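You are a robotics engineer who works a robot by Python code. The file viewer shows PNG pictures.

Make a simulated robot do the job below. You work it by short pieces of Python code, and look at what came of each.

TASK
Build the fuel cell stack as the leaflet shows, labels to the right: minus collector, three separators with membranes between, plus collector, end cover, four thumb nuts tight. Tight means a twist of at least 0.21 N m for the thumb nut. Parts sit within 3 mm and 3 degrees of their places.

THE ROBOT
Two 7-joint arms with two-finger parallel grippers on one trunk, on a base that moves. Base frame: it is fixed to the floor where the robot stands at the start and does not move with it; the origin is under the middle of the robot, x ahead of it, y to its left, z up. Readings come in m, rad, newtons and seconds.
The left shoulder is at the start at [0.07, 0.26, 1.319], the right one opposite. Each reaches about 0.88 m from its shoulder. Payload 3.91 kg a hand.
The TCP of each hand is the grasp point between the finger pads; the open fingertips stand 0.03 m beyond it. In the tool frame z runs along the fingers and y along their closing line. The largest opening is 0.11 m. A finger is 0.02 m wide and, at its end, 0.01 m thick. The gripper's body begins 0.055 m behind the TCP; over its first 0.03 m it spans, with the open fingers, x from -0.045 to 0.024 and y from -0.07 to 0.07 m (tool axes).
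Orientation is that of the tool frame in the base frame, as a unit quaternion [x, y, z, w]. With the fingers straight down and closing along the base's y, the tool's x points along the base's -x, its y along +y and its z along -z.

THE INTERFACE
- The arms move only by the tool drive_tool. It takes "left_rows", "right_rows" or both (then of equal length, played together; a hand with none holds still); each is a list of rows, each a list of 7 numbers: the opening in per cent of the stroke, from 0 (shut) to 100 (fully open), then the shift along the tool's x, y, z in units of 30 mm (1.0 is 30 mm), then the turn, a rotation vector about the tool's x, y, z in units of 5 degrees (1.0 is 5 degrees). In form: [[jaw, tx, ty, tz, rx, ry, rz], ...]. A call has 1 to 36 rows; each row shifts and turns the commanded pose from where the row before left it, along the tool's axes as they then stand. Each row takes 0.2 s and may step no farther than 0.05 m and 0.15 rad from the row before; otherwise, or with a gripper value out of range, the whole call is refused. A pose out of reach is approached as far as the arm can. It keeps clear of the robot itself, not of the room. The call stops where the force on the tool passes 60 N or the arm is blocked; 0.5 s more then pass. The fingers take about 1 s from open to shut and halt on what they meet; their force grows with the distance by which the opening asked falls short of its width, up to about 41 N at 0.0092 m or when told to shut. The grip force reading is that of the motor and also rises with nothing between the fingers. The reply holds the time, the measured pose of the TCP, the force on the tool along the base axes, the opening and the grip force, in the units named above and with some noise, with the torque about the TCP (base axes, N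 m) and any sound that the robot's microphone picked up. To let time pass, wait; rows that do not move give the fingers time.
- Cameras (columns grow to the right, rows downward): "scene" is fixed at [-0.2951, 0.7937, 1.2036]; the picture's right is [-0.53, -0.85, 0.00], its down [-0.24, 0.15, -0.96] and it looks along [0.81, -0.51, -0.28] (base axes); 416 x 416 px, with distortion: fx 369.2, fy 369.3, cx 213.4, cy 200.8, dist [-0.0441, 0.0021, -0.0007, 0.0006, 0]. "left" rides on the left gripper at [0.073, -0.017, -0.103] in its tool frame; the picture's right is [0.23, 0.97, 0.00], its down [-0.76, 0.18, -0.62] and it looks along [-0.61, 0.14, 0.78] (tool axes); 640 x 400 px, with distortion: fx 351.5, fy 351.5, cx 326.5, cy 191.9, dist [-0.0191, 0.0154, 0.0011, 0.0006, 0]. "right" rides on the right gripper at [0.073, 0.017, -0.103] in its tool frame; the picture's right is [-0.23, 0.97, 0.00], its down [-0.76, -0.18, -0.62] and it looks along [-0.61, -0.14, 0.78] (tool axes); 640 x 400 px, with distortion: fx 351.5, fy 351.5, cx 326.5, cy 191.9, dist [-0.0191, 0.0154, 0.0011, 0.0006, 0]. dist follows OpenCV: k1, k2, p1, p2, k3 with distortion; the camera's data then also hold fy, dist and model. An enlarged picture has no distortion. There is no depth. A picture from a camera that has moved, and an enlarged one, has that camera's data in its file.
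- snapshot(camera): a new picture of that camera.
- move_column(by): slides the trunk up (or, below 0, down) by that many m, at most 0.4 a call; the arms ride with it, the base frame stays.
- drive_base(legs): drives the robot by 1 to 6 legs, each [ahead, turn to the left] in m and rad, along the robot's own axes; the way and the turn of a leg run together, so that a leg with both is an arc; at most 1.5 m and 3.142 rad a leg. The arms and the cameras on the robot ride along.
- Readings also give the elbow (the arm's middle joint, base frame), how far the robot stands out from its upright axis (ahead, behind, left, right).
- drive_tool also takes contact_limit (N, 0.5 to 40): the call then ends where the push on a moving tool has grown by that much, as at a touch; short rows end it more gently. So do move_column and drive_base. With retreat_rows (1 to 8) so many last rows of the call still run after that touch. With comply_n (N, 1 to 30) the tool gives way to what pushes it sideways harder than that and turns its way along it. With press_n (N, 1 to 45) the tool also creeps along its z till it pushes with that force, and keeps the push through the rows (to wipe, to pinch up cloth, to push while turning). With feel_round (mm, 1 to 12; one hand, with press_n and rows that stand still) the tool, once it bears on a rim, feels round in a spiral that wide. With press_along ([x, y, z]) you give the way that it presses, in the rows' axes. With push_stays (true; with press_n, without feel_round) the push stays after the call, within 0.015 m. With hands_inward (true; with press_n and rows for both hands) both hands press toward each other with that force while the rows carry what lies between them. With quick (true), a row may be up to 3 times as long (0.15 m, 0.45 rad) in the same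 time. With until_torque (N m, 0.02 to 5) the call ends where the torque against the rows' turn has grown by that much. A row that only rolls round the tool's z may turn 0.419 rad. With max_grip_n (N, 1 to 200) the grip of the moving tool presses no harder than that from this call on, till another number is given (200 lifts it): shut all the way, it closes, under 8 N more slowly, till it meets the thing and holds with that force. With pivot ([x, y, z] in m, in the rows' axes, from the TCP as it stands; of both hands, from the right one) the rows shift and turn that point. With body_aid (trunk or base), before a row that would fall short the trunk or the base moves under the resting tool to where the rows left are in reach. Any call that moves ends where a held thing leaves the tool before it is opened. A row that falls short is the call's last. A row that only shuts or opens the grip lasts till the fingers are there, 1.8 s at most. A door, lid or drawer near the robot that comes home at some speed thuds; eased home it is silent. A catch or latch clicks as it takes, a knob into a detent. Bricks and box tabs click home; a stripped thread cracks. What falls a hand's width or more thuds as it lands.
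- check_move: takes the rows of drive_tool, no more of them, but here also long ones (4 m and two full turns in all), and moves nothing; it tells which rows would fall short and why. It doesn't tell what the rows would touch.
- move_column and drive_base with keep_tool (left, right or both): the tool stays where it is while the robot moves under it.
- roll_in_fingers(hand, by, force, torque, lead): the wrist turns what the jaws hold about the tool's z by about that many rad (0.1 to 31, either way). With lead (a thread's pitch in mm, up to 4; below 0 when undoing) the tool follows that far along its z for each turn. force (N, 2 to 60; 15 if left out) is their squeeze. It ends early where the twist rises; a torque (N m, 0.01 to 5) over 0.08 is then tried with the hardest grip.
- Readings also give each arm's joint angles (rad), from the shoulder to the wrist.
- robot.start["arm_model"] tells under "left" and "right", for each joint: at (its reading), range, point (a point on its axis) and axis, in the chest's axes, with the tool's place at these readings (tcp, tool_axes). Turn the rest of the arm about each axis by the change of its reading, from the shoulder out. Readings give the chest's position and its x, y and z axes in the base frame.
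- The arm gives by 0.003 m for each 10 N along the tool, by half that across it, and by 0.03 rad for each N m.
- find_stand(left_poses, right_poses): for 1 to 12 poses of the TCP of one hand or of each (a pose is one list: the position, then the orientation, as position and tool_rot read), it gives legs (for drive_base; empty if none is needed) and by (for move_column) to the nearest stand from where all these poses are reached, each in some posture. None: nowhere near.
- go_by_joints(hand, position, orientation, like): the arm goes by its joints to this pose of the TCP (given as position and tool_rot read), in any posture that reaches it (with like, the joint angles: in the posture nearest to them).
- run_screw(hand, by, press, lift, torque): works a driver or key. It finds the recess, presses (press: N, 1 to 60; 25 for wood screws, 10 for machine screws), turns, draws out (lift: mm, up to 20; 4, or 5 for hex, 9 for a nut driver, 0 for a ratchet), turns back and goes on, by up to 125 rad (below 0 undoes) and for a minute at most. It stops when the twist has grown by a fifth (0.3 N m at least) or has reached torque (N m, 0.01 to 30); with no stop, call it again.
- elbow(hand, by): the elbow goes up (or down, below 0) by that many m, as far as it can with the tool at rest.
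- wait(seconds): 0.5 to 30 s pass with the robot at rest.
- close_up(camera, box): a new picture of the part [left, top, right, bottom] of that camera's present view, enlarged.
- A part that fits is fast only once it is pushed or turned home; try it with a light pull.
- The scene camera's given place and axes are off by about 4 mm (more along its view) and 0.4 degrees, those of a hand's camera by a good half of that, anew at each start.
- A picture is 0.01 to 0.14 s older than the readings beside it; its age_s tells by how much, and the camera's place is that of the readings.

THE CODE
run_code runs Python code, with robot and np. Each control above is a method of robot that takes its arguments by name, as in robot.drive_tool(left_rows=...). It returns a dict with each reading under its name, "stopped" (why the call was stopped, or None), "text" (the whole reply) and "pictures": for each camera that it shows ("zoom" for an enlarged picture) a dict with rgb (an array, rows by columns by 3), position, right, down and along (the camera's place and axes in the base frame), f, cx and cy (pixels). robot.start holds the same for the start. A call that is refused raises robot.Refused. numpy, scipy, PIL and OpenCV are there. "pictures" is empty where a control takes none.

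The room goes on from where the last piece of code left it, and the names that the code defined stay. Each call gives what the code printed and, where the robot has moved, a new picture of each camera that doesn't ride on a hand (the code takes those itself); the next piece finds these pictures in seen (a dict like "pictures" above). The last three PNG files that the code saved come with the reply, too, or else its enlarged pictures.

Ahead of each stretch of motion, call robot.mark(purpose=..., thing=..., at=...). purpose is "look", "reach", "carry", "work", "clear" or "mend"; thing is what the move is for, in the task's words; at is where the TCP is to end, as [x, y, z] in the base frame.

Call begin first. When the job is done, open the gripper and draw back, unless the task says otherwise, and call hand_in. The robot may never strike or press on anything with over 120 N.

Request:
begin()

```text
The code runs in /workdir/runs/start0.
time: 0.0
left_position: [0.4658, 0.4289, 1.2261]
left_tool_rot: [0.0, 1.0, 0.001, 0.0]
left_contact_force: [-0.4, -0.6, -0.4]
left_moment: [-0.02, -0.01, 0.0]
left_width: 0.1101
left_grasp_force: 0.0
left_joint angles: [-0.562, 2.353, 0.553, 1.89, -1.189, 0.55, 2.428]
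left_elbow: [0.2411, 0.5196, 1.5406]
right_position: [0.555, -0.4187, 1.1922]
right_tool_rot: [-0.001, 1.0, 0.0, 0.0]
right_contact_force: [-0.1, 0.4, -0.6]
right_moment: [0.03, 0.01, -0.02]
right_width: 0.1099
right_grasp_force: 0.1
right_joint angles: [2.138, 0.75, -2.131, 1.478, -1.459, 0.415, 2.206]
right_elbow: [0.3259, -0.4997, 1.465]
trunk travel left (down, up): [-0.829, 0.111]
robot x, y, heading: [0.0001, -0.0003, -0.002]
stands out: [0.608, 0.284, 0.601, 0.581]
chest position: [-0.0002, -0.0003, 1.3191]
chest axes: [[1.0, 0.0, -0.0002], [0.0, 1.0, 0.0], [0.0002, 0.0, 1.0]]
at 0 s; pictures: scene
```

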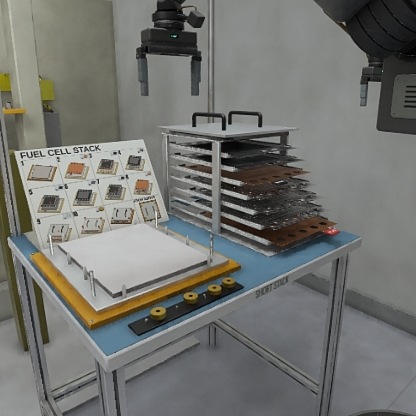

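```python
from PIL import Image
import json
print(robot.start.keys())
print(robot.start['arm_model'])
def save(p,name):
    Image.fromarray(p['rgb']).save(name)
r=robot.close_up(camera='scene',box=[10,130,170,260]); print(r['text']); print(r['pictures'].keys()); save(r['pictures']['zoom'],'a.png')
print({k:v for k,v in r['pictures']['zoom'].items() if k!='rgb'})
r=robot.snapshot(camera='left'); save(r['pictures']['left'],'b.png'); L0=r['pictures']['left']
r=robot.snapshot(camera='right'); save(r['pictures']['right'],'c.png'); R0=r['pictures']['right']
print({k:v for k,v in R0.items() if k!='rgb'})
```

```text
dict_keys(['stopped', 'text', 'time', 'left_position', 'left_tool_rot', 'left_contact_force', 'left_moment', 'left_width', 'left_grasp_force', 'left_joint angles', 'left_elbow', 'right_position', 'right_tool_rot', 'right_contact_force', 'right_moment', 'right_width', 'right_grasp_force', 'right_joint angles', 'right_elbow', 'trunk travel left (down, up)', 'robot x, y, heading', 'stands out', 'chest position', 'chest axes', 'pictures', 'arm_model'])
{'left': {'at': [-0.56165, 2.35218, 0.55257, 1.88949, -1.18892, 0.55013, 2.4281], 'range': [[-1.15192, 2.96706], [-0.40143, 2.56563], [-2.56563, 2.56563], [0.03491, 2.51327], [-1.46608, 1.46608], [-2.00713, 2.00713], [-3.00197, 3.00197]], 'point': [[0.0698, 0.1878, 0.0001], [0.0698, 0.2601, 0.0001], [0.1123, 0.3407, 0.0678], [0.2401, 0.5173, 0.2214], [0.4354, 0.4015, 0.1639], [0.466, 0.4281, 0.0978], [0.466, 0.4281, 0.0428]], 'axis': [[0.0, -1.0, 0.0], [0.8465, 0.0, -0.5324], [-0.3749, -0.71, -0.5961], [0.1226, 0.5994, -0.791], [-0.644, -0.5583, -0.5229], [-0.655, 0.7556, -0.0001], [-0.0002, 0.0, 1.0]], 'slides': [False, False, False, False, False, False, False], 'tcp': [0.466, 0.4281, -0.0922], 'tool_axes': [[-1.0, -0.0007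, -0.0002], [-0.0007, 1.0, 0.0], [0.0002, 0.0, -1.0]]}, 'right': {'at': [2.13716, 0.75049, -2.13052, 1.47847, -1.45997, 0.41539, 2.20662], 'range': [[-1.15192, 2.96706], [-0.40143, 2.56563], [-2.56563, 2.56563], [0.03491, 2.51327], [-1.46608, 1.46608], [-2.00713, 2.00713], [-3.00197, 3.00197]], 'point': [[0.0698, -0.1878, 0.0001], [0.0698, -0.2602, 0.0001], [0.1398, -0.3376, 0.0446], [0.3272, -0.499, 0.1444], [0.5358, -0.3932, 0.1335], [0.5544, -0.4184, 0.0625], [0.5544, -0.4184, 0.0075]], 'axis': [[0.0, -1.0, 0.0], [0.5368, 0.0, -0.8437], [0.6171, -0.682, 0.3926], [-0.1494, 0.3883, 0.9093], [0.5432, -0.7362, 0.4036], [0.8046, 0.5938, 0.0003], [0.0002, 0.0001, -1.0]], 'slides': [False, False, False, False, False, False, False], 'tcp': [0.5545, -0.4183, -0.1275], 'tool_axes': [[-1.0, 0.0001, -0.0002], [0.0001, 1.0, 0.0001], [0.0002, 0.0001, -1.0]]}}
2.55 times; it has an f, cx and cy of its own
dict_keys(['zoom'])
{'position': array([-0.2951,  0.7937,  1.2036]), 'right': array([-0.5325, -0.8464,  0.    ]), 'down': array([-0.2368,  0.149 , -0.9601]), 'along': array([ 0.8126, -0.5112, -0.2798]), 'f': 941.1, 'cx': 526.7, 'cy': 222.7, 'age_s': 0.055}
{'position': array([ 0.4818, -0.3999,  1.2945]), 'right': array([2.269e-01, 9.739e-01, 7.000e-04]), 'down': array([ 0.7621, -0.178 ,  0.6225]), 'along': array([ 0.6064, -0.1406, -0.7826]), 'f': 351.5, 'cx': 326.5, 'cy': 191.9, 'fy': 351.5, 'dist': array([-0.0191,  0.0154,  0.0011,  0.0006,  0.    ]), 'model': 'radial', 'age_s': 0.026}
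at 0 s; pictures: a.png, b.png, c.png
```

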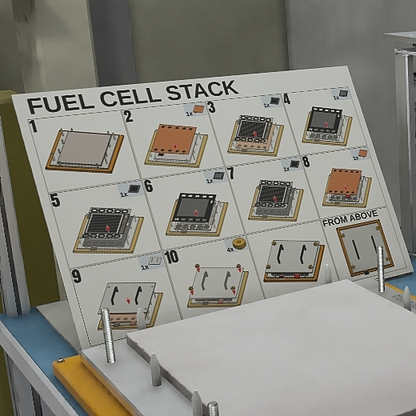

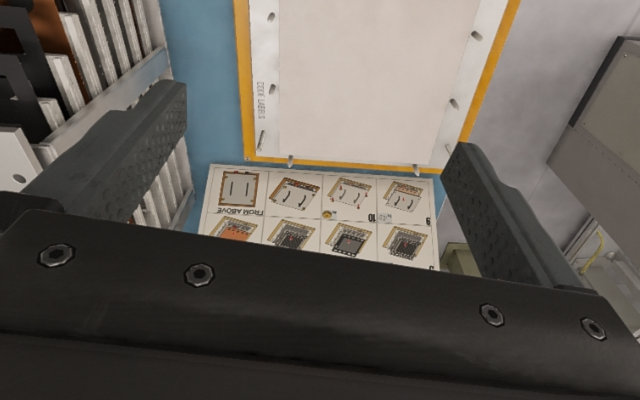

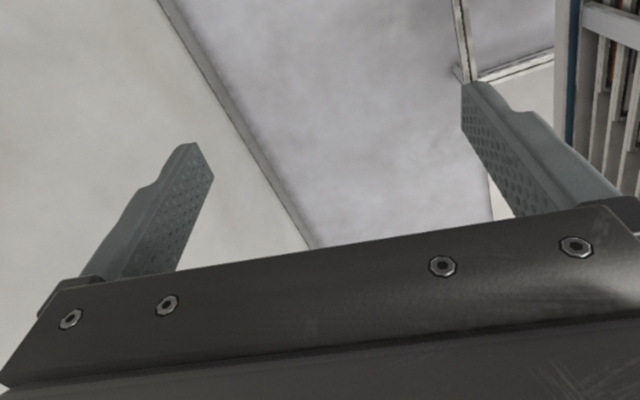

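```python
def zoom(cam,box,name=None,scale=2):
    r=robot.close_up(camera=cam,box=box); p=r['pictures']['zoom']
    if name:
        im=Image.fromarray(p['rgb']); im=im.resize((int(im.width*scale),int(im.height*scale)),Image.LANCZOS); im.save(name)
    return p
zoom('scene',[15,145,90,220],'a.png',2.4)
zoom('scene',[85,135,160,210],'b.png',2.4)
zoom('scene',[85,180,170,250],'c.png',2.4)
```

```text
at 0 s; pictures: a.png, b.png, c.png
```

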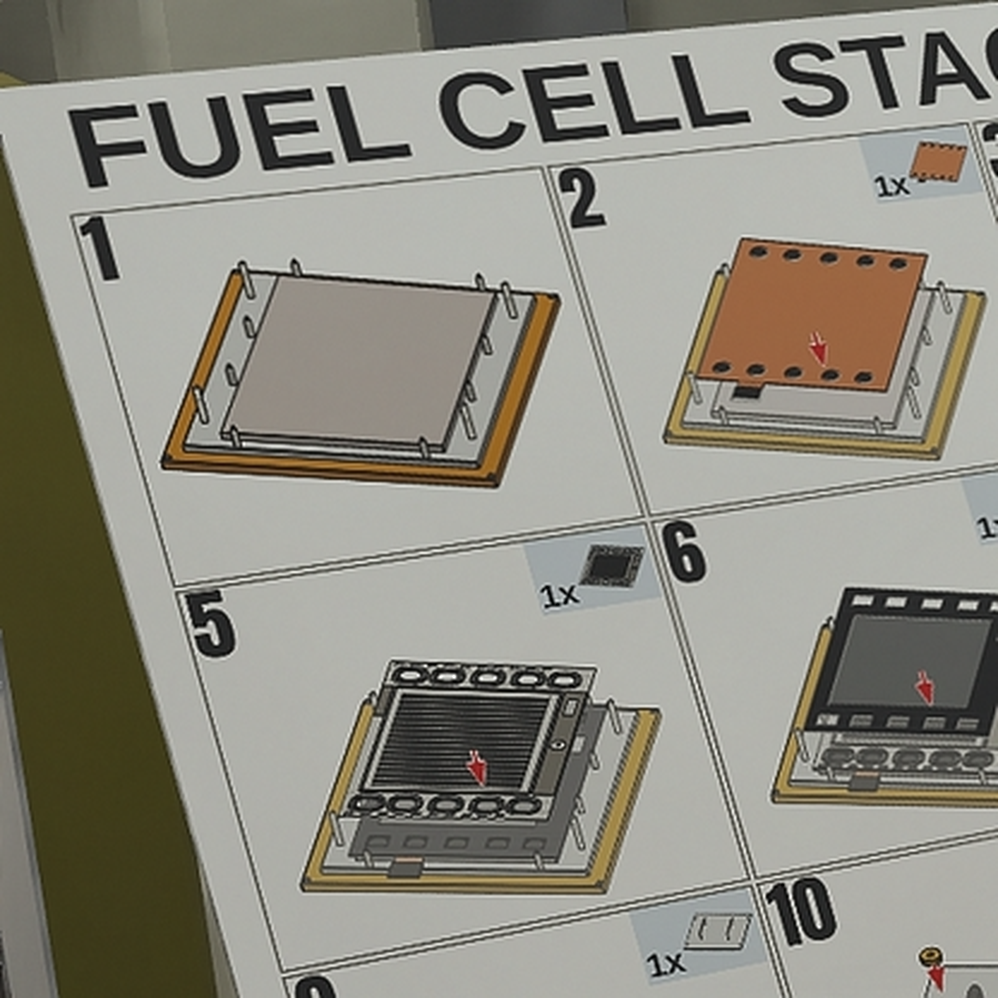

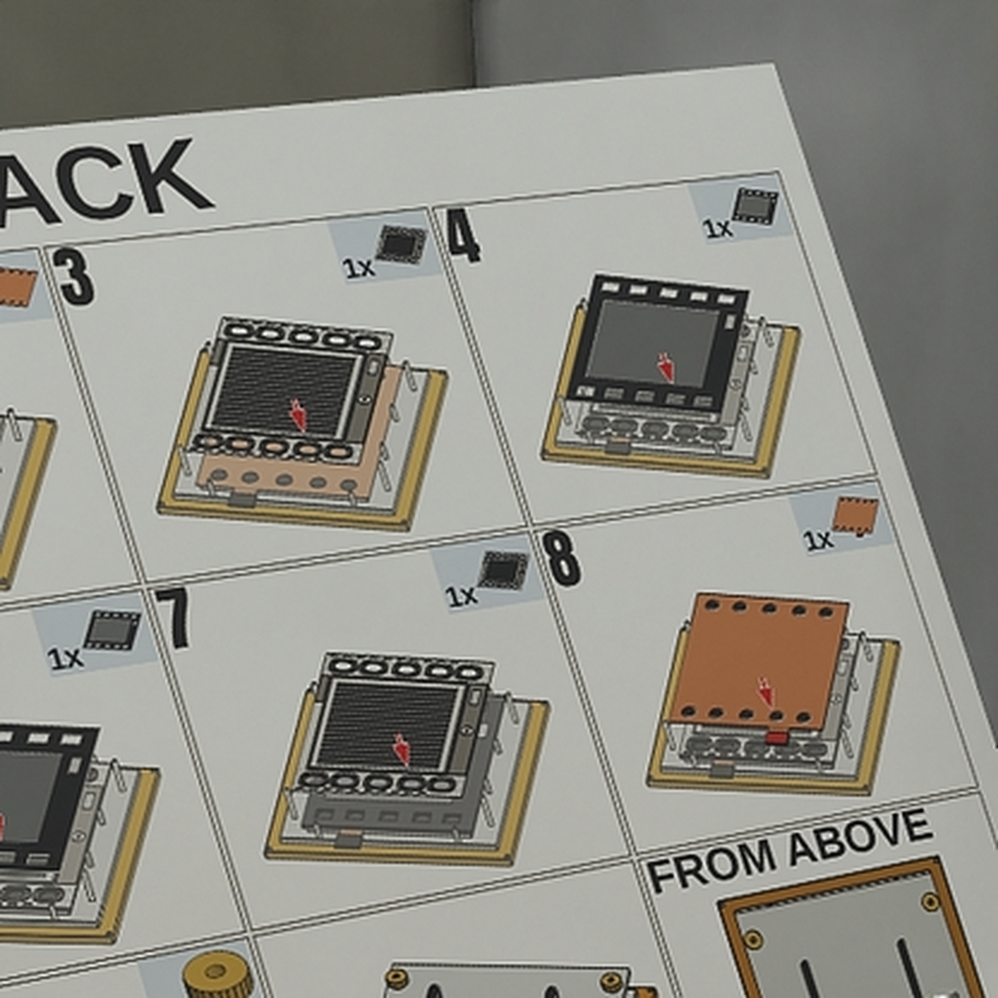

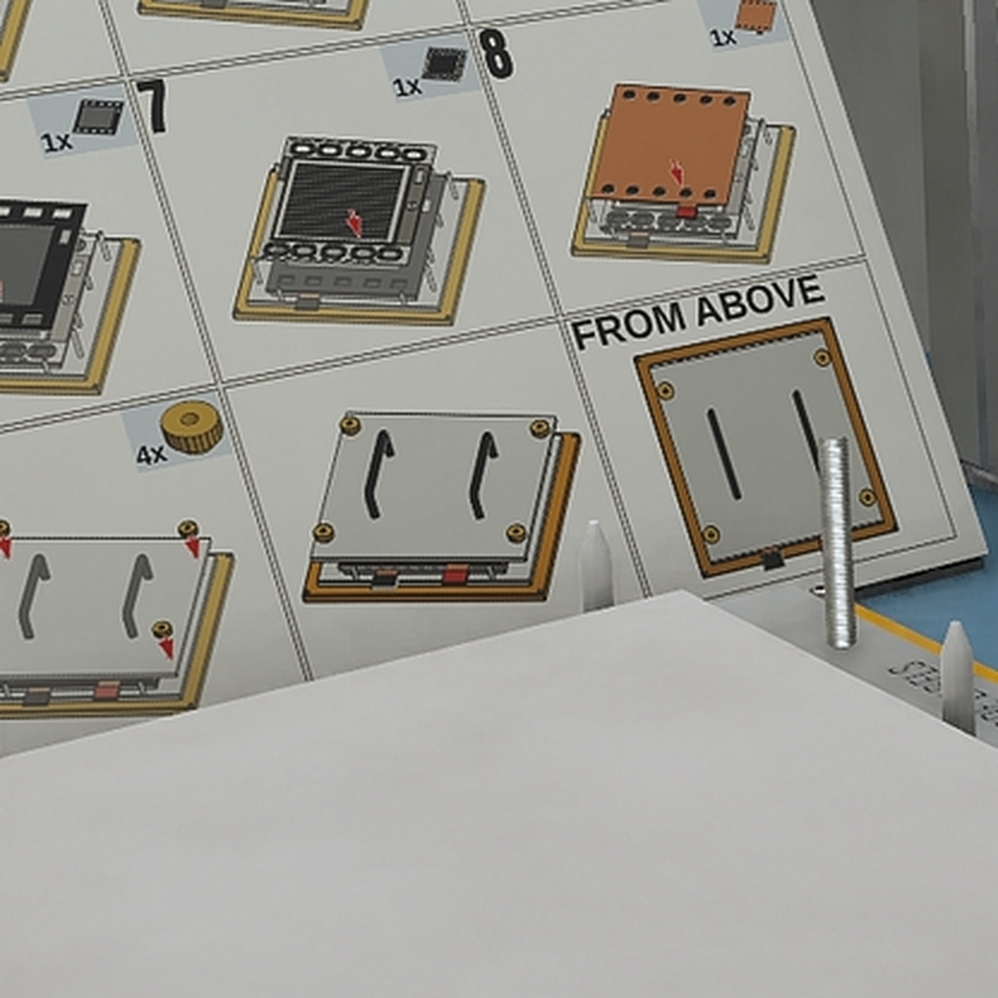

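```python
Zr=zoom('scene',[150,90,350,290],'a.png',2.4)
Zj=zoom('scene',[20,170,260,380],'b.png',2.4)
zoom('left',[190,150,450,280],'c.png',2)
```

```text
at 0 s; pictures: a.png, b.png, c.png
```

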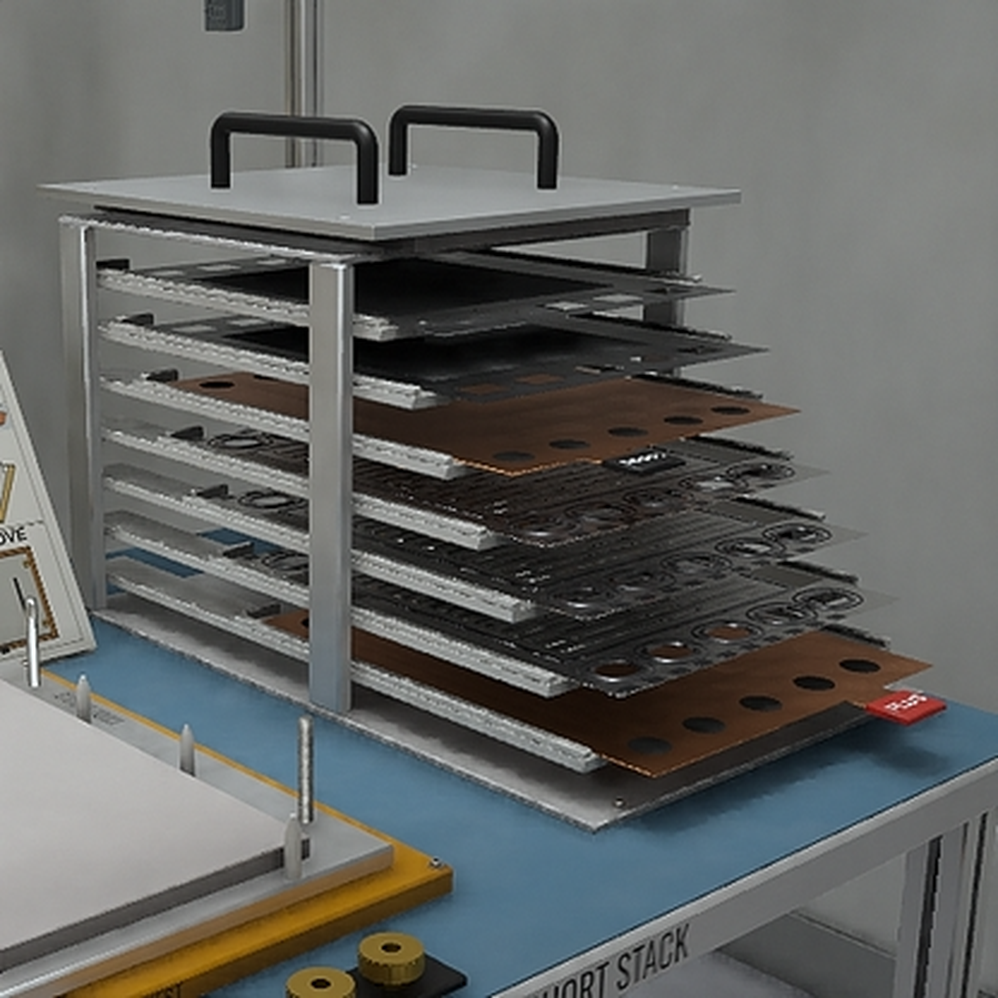

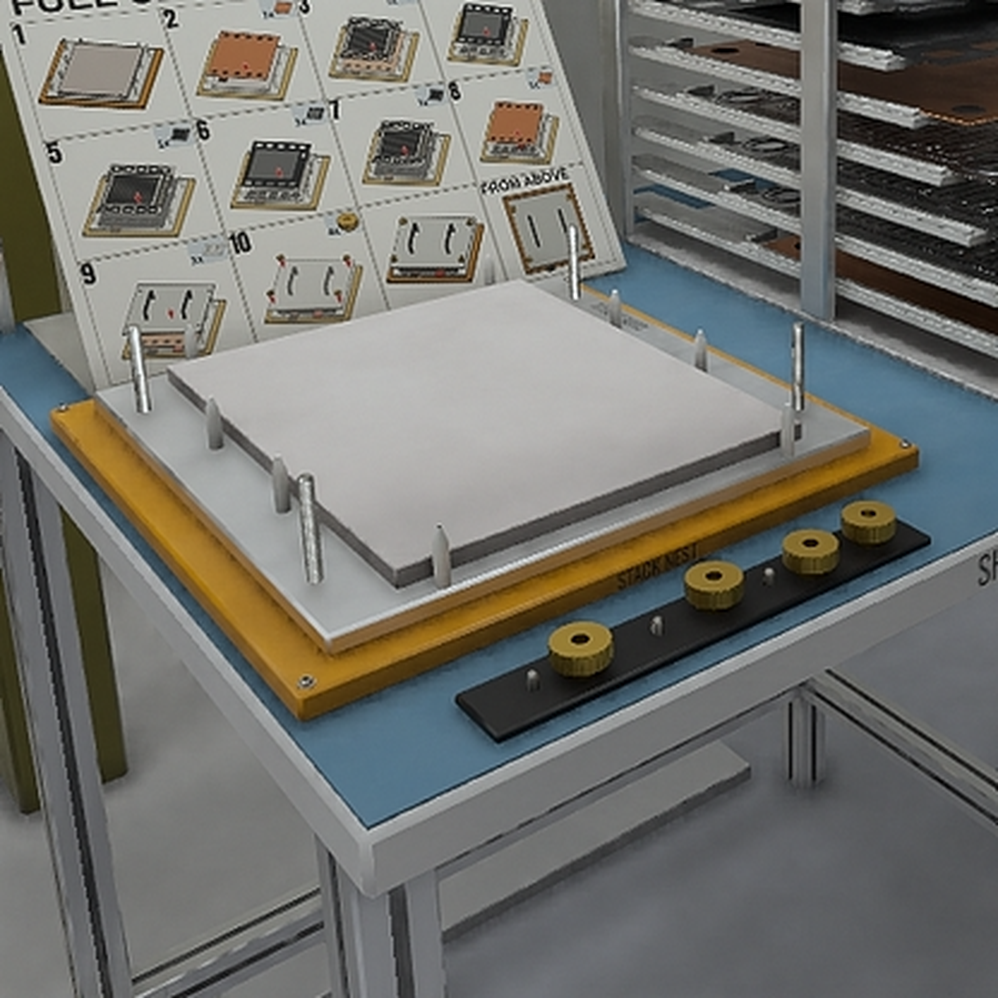

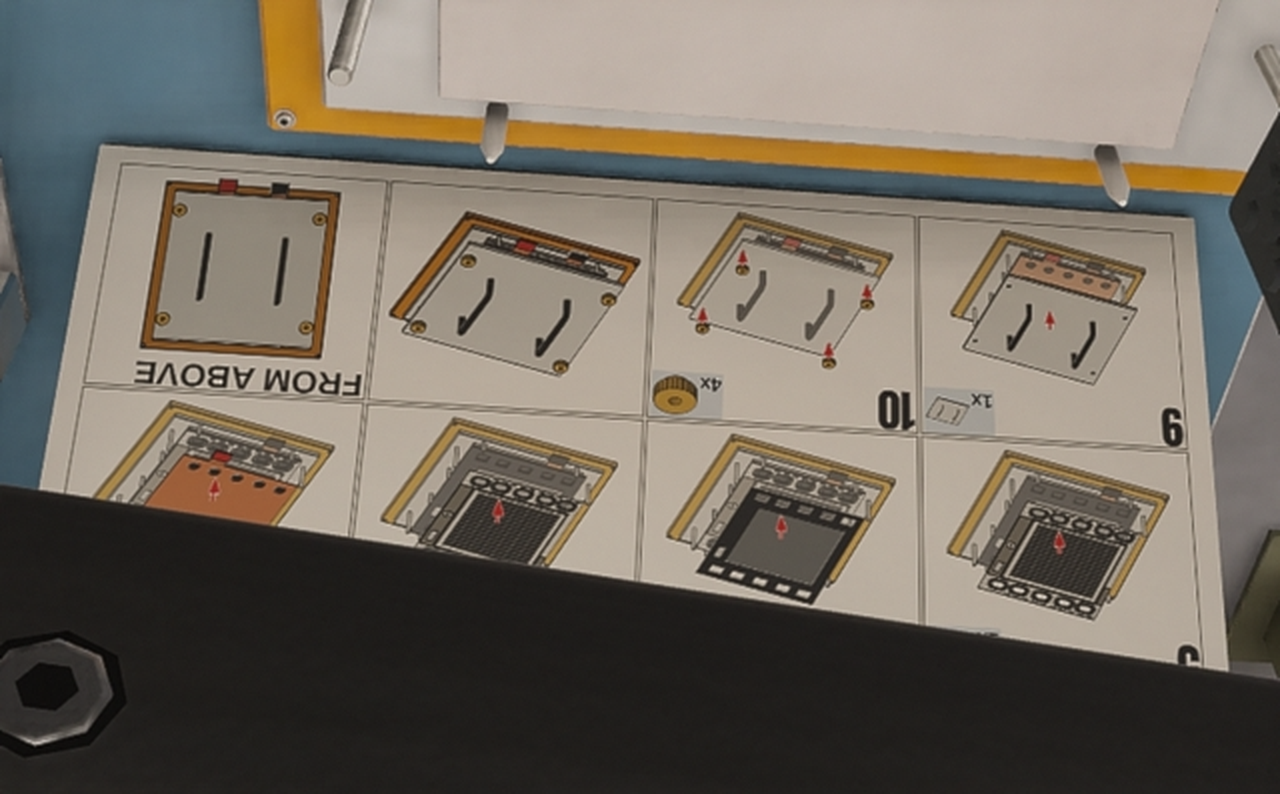

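```python
import cv2
from scipy.spatial.transform import Rotation as Rot
np.set_printoptions(precision=4,suppress=True)
def ray(p,u,v):
    x=(u-p['cx'])/p['f']; y=(v-p['cy'])/p.get('fy',p['f'])
    if 'dist' in p and p['dist'] is not None:
        K=np.array([[p['f'],0,p['cx']],[0,p.get('fy',p['f']),p['cy']],[0,0,1]])
        x,y=cv2.undistortPoints(np.array([[[u,v]]],float),K,np.array(p['dist'],float))[0,0]
    d=np.array(p['along'])+x*np.array(p['right'])+y*np.array(p['down'])
    return np.array(p['position'],float), d/np.linalg.norm(d)
def sc(u,v,s): return ((u+.5)/s-.5,(v+.5)/s-.5)
def onz(p,u,v,z,s=1):
    o,d=ray(p,*sc(u,v,s)); return o+d*(z-o[2])/d[2]
def onplane(p,u,v,ax,val,s=1):
    o,d=ray(p,*sc(u,v,s)); return o+d*(val-o[ax])/d[ax]
def tri(obs):
    A=np.zeros((3,3));b=np.zeros(3);rs=[]
    for p,u,v,s in obs:
        o,d=ray(p,*sc(u,v,s)); M=np.eye(3)-np.outer(d,d);A+=M;b+=M@o;rs.append((o,M))
    X=np.linalg.solve(A,b)
    return X,np.array([np.linalg.norm(M@(X-o)) for o,M in rs])
def proj(p,X,s=1):
    d=np.array(X,float)-p['position']; z=d@p['along']; x=d@p['right']/z; y=d@p['down']/z
    if p.get('dist') is not None:
        k1,k2,p1,p2,k3=p['dist']; r2=x*x+y*y; f=1+k1*r2+k2*r2*r2
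        x,y=x*f+2*p1*x*y+p2*(r2+2*x*x), y*f+p1*(r2+2*y*y)+2*p2*x*y
    u=p['cx']+p['f']*x; v=p['cy']+p.get('fy',p['f'])*y
    return np.array([(u+.5)*s-.5,(v+.5)*s-.5])
ZL=zoom('left',[220,0,540,200],'a.png',2)
print(ZL['rgb'].shape,{k:v for k,v in ZL.items() if k!='rgb'})
Zj1=zoom('scene',[25,225,145,345],'b.png',2.4)
Zj2=zoom('scene',[130,205,250,325],'c.png',2.4)
```

```text
(397, 640, 3) {'position': array([0.3934, 0.4118, 1.3284]), 'right': array([-0.2287,  0.9735, -0.0014]), 'down': array([0.7613, 0.1797, 0.623 ]), 'along': array([ 0.6067,  0.1414, -0.7823]), 'f': 692.3, 'cx': 214.1, 'cy': 380.8, 'age_s': 0.051}
at 0 s; pictures: a.png, b.png, c.png
```

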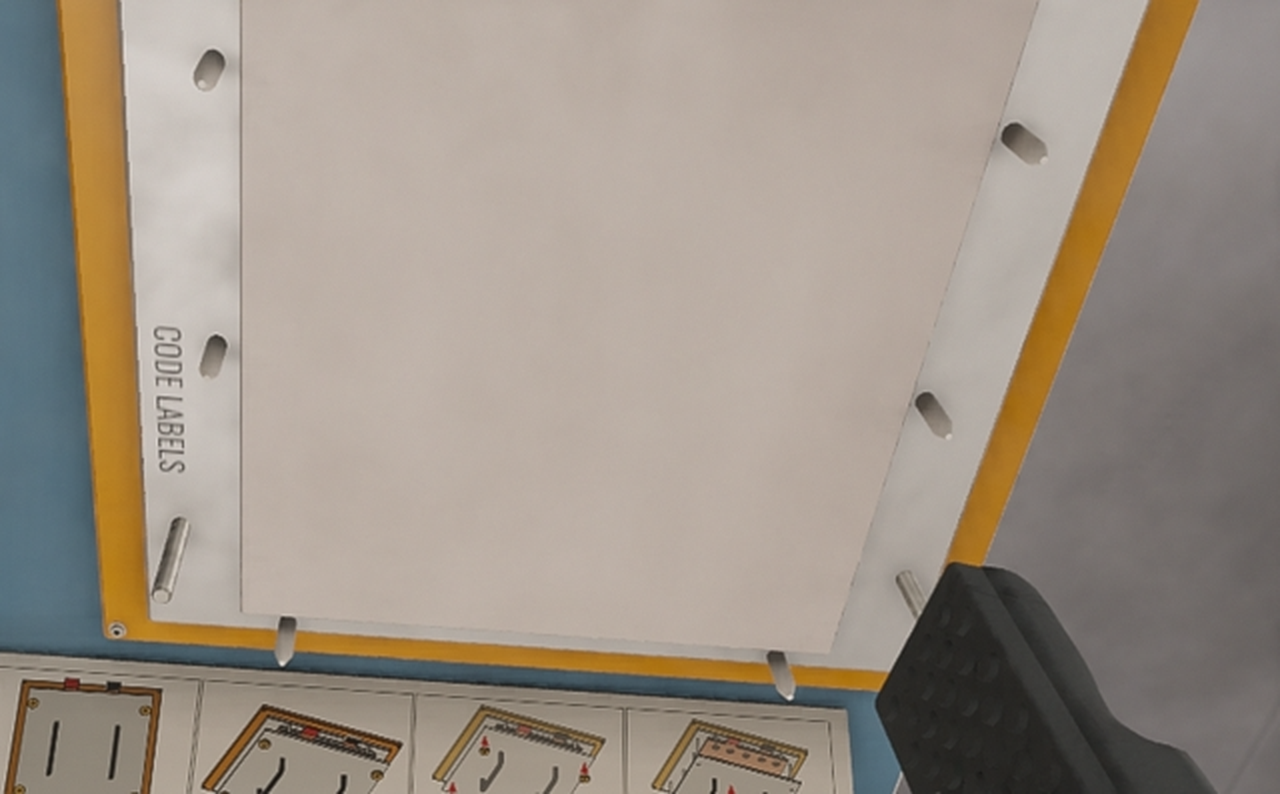

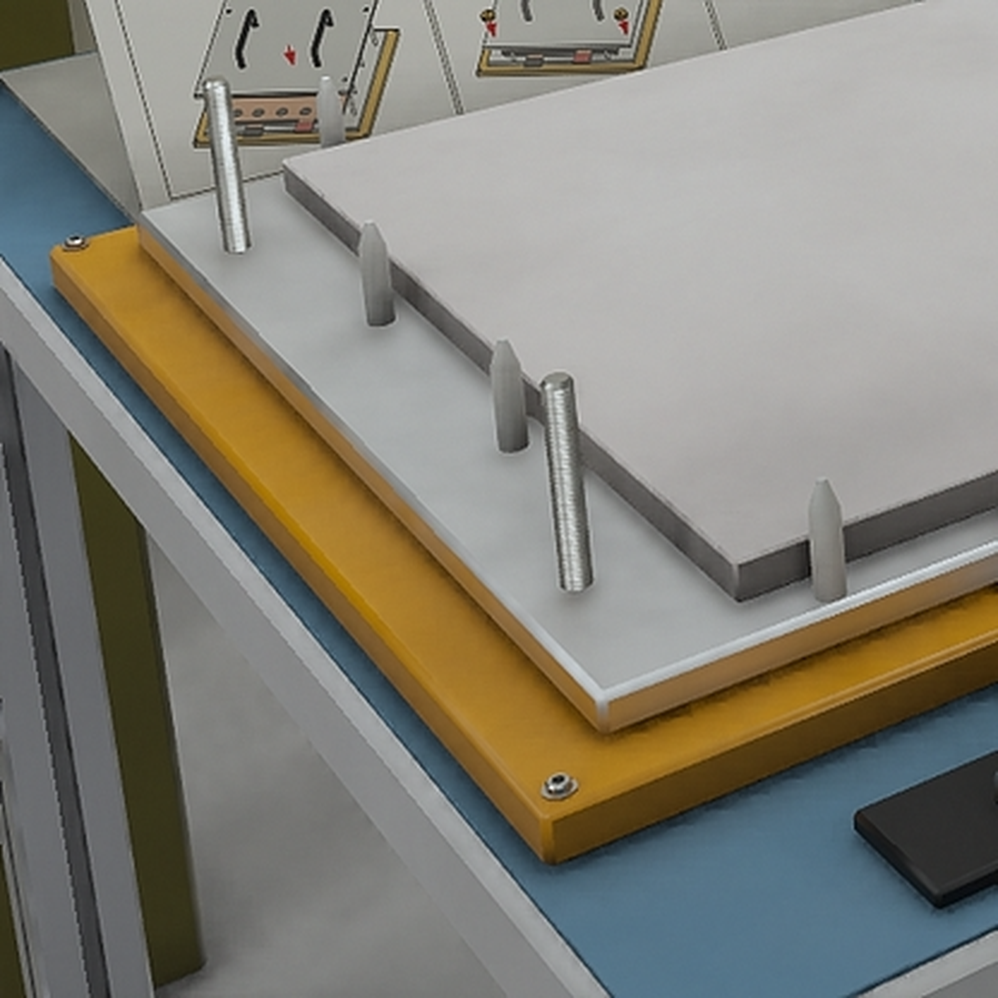

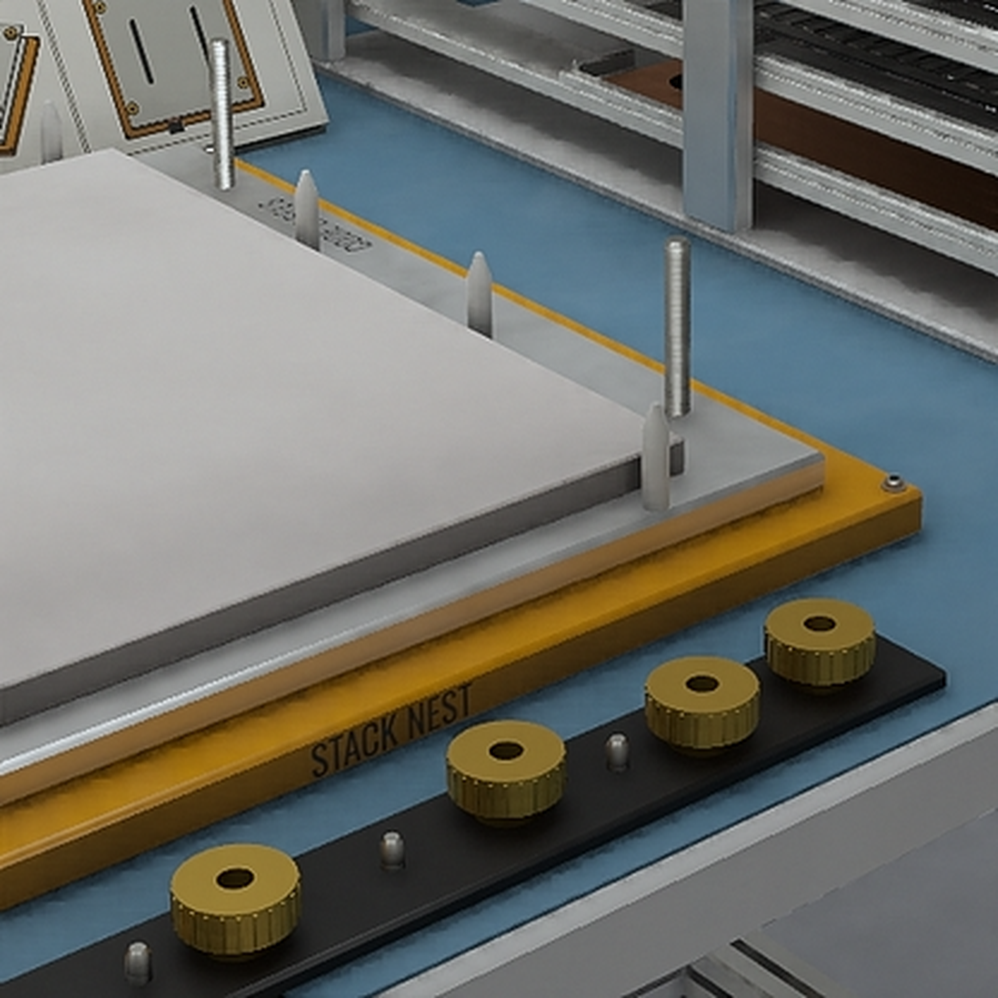

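```python
pts={'padFR':((242,611),Zj2,(114,149)),'padFL':((830,652),Zj1,(284,161)),'studFR':((161,595),Zj2,(219,41)),
'pinRF':((206,375),Zj2,(305,171)),'pinRN':((202,84),Zj2,(478,253)),'pinLF':((948,436),Zj1,(369,222)),'pinLN':((1043,160),Zj1,(502,341)),
'pinBR':((283,664),Zj2,(49,101)),'pinBL':((791,697),Zj1,(326,77))}
for k,(a,p,b) in pts.items():
    print(k,*tri([(ZL,*a,2),(p,*b,2.4)]))
```

```text
padFR [0.725  0.4067 0.8206] [0.0007 0.0007]
padFL [0.6872 0.6631 0.8204] [0.0014 0.0014]
studFR [0.6957 0.3753 0.8654] [0.0006 0.0006]
pinRF [0.6135 0.3796 0.8412] [0.0013 0.0013]
pinRN [0.5155 0.3651 0.8409] [0.0009 0.0009]
pinLF [0.5735 0.6571 0.8405] [0.0016 0.0016]
pinLN [0.4748 0.6428 0.8399] [0.0014 0.0014]
pinBR [0.7341 0.4276 0.8407] [0.0004 0.0004]
pinBL [0.7006 0.6455 0.8417] [0.0013 0.0013]
at 0 s; pictures: none, as the robot has not moved
```

```python
print('padNL',onz(Zj1,738,567,.8205,2.4),'padNR',onz(Zj2,683,441,.8205,2.4))
print('pinFrontL',onz(Zj1,822,479,.8408,2.4),'pinFrontR',onz(Zj2,656,402,.8408,2.4))
print('studNL',onz(Zj1,557,380,.8654,2.4),'studFL',onz(Zj1,216,83,.8654,2.4),'studNR',onz(Zj2,677,241,.8654,2.4))
Zr1=zoom('scene',[255,185,345,275],'a.png',2.4)
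Zr2=zoom('scene',[220,125,320,225],'b.png',2.4)
ZL2=zoom('left',[0,0,220,250],'c.png',2.4)
```

```text
padNL [0.3609 0.6169 0.8205] padNR [0.3984 0.3616 0.8205]
pinFrontL [0.3558 0.596  0.8408] pinFrontR [0.3877 0.3773 0.8408]
studNL [0.3936 0.648  0.8654] studFL [0.6504 0.6855 0.8654] studNR [0.4377 0.3391 0.8654]
at 0 s; pictures: a.png, b.png, c.png
```

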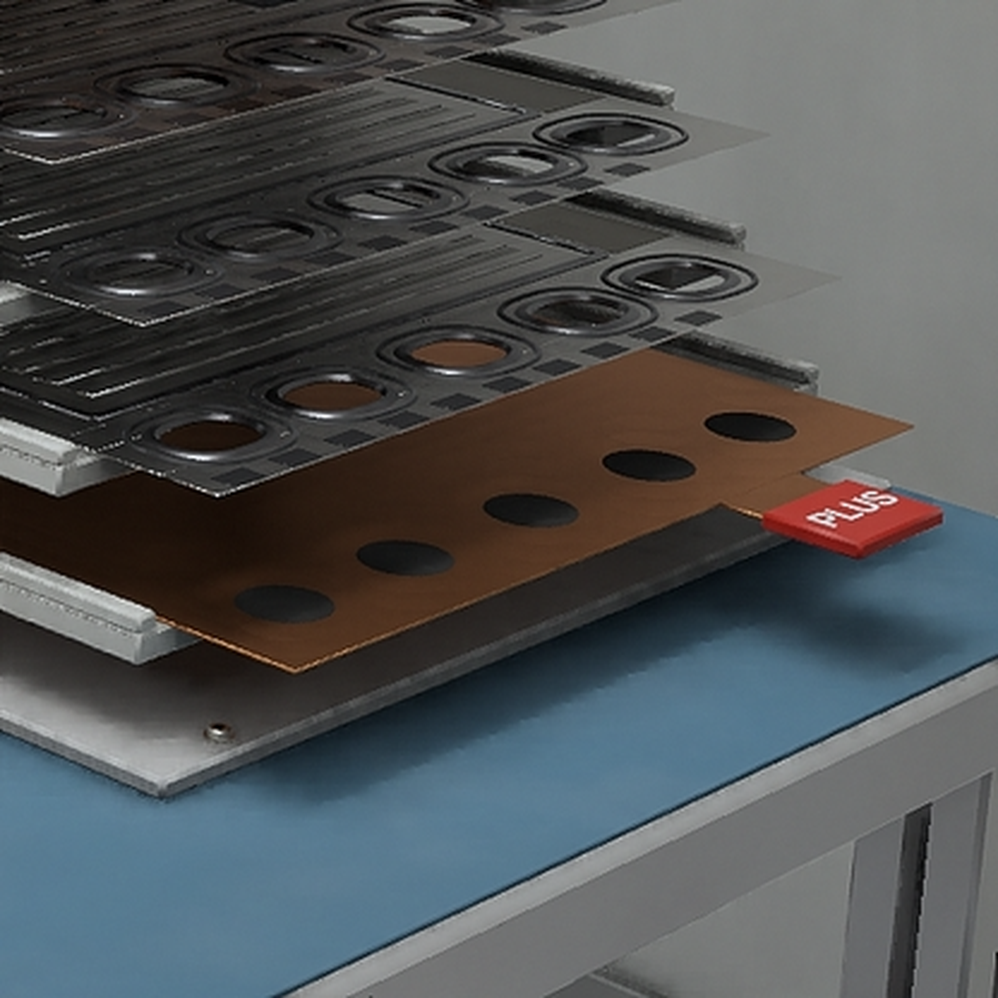

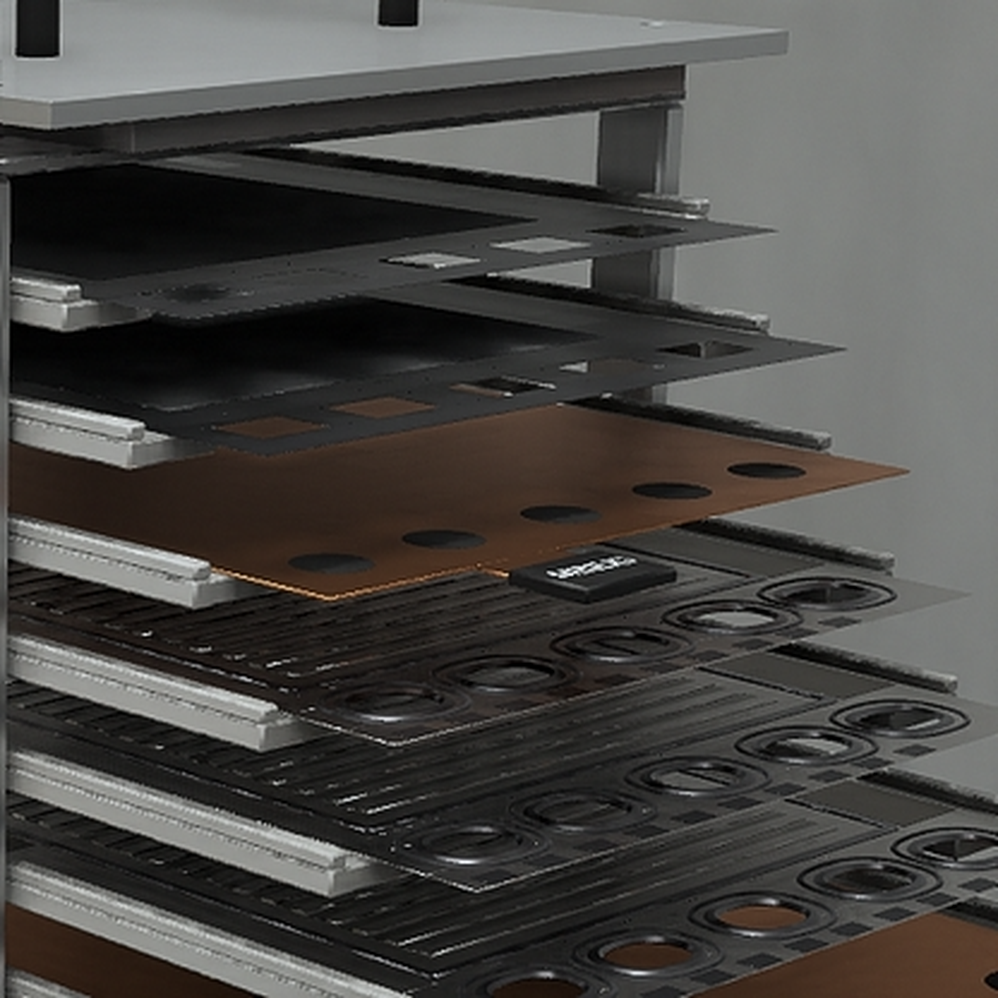

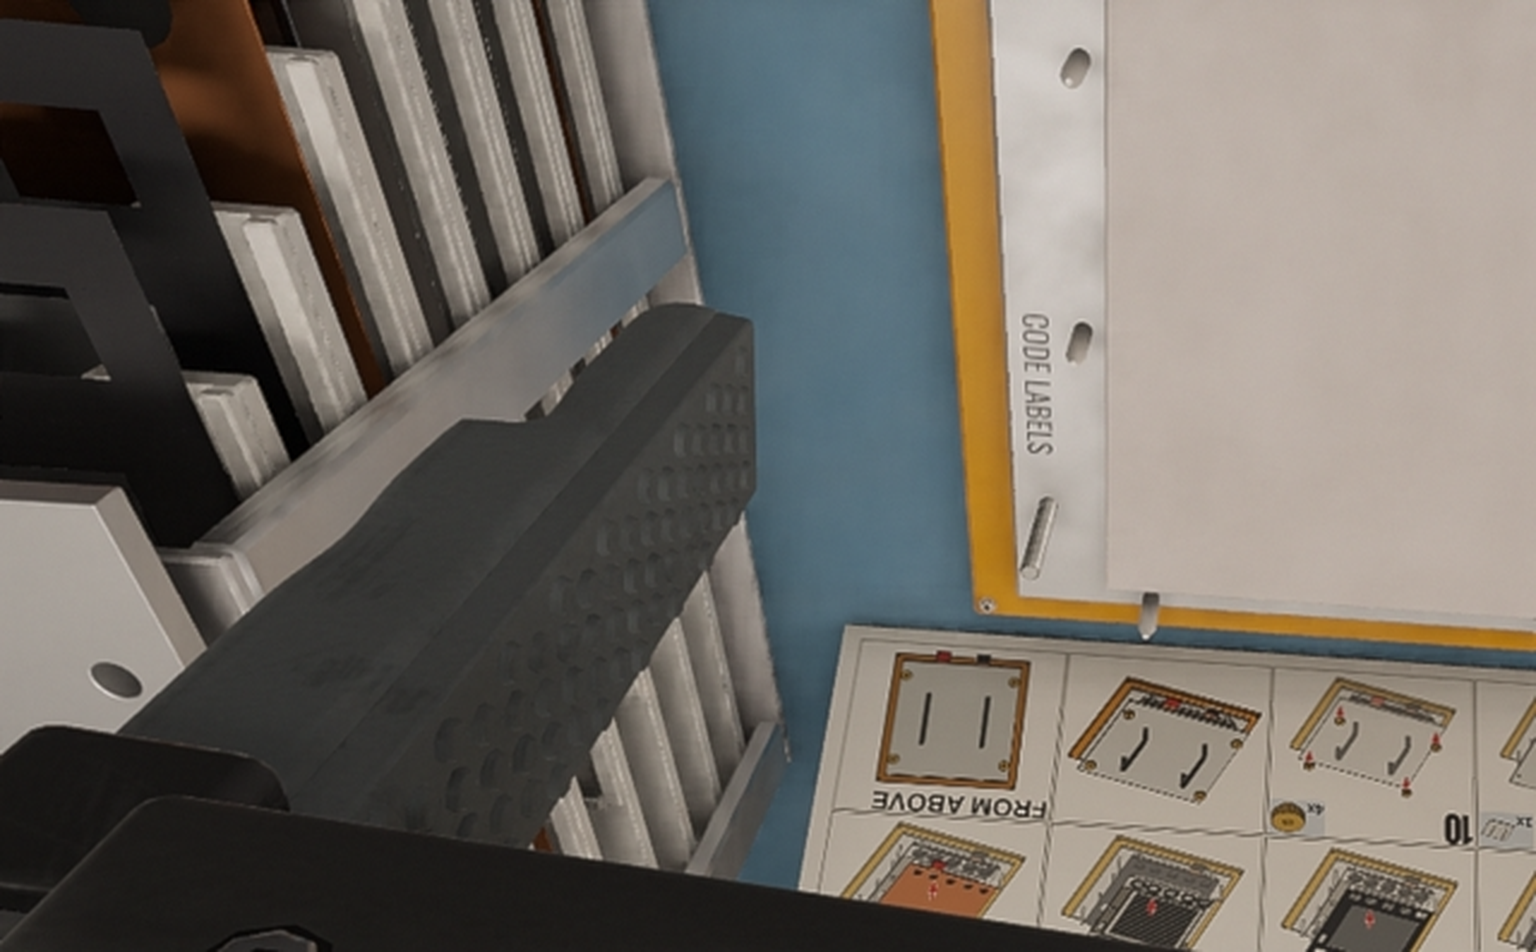

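```python
print('m1',*tri([(ZL2,107,209,2.4),(Zr2,195,322,2.4)]))
print('m2',*tri([(ZL2,143,32,2.4),(Zr2,265,457,2.4)]))
print('cov',*tri([(ZL2,97,503,2.4),(Zr2,50,103,2.4)]))
Zg=zoom('scene',[115,0,225,110],'a.png',2.4)
ZR2=zoom('right',[480,0,640,220],'b.png',2.4)
Zc=zoom('scene',[150,60,310,200],'c.png',2.4)
```

```text
m1 [0.5411 0.181  1.0306] [0.0006 0.0006]
m2 [0.514  0.1748 0.9959] [0.0001 0.0001]
cov [0.5752 0.208  1.0907] [0.0003 0.0003]
at 0 s; pictures: a.png, b.png, c.png
```

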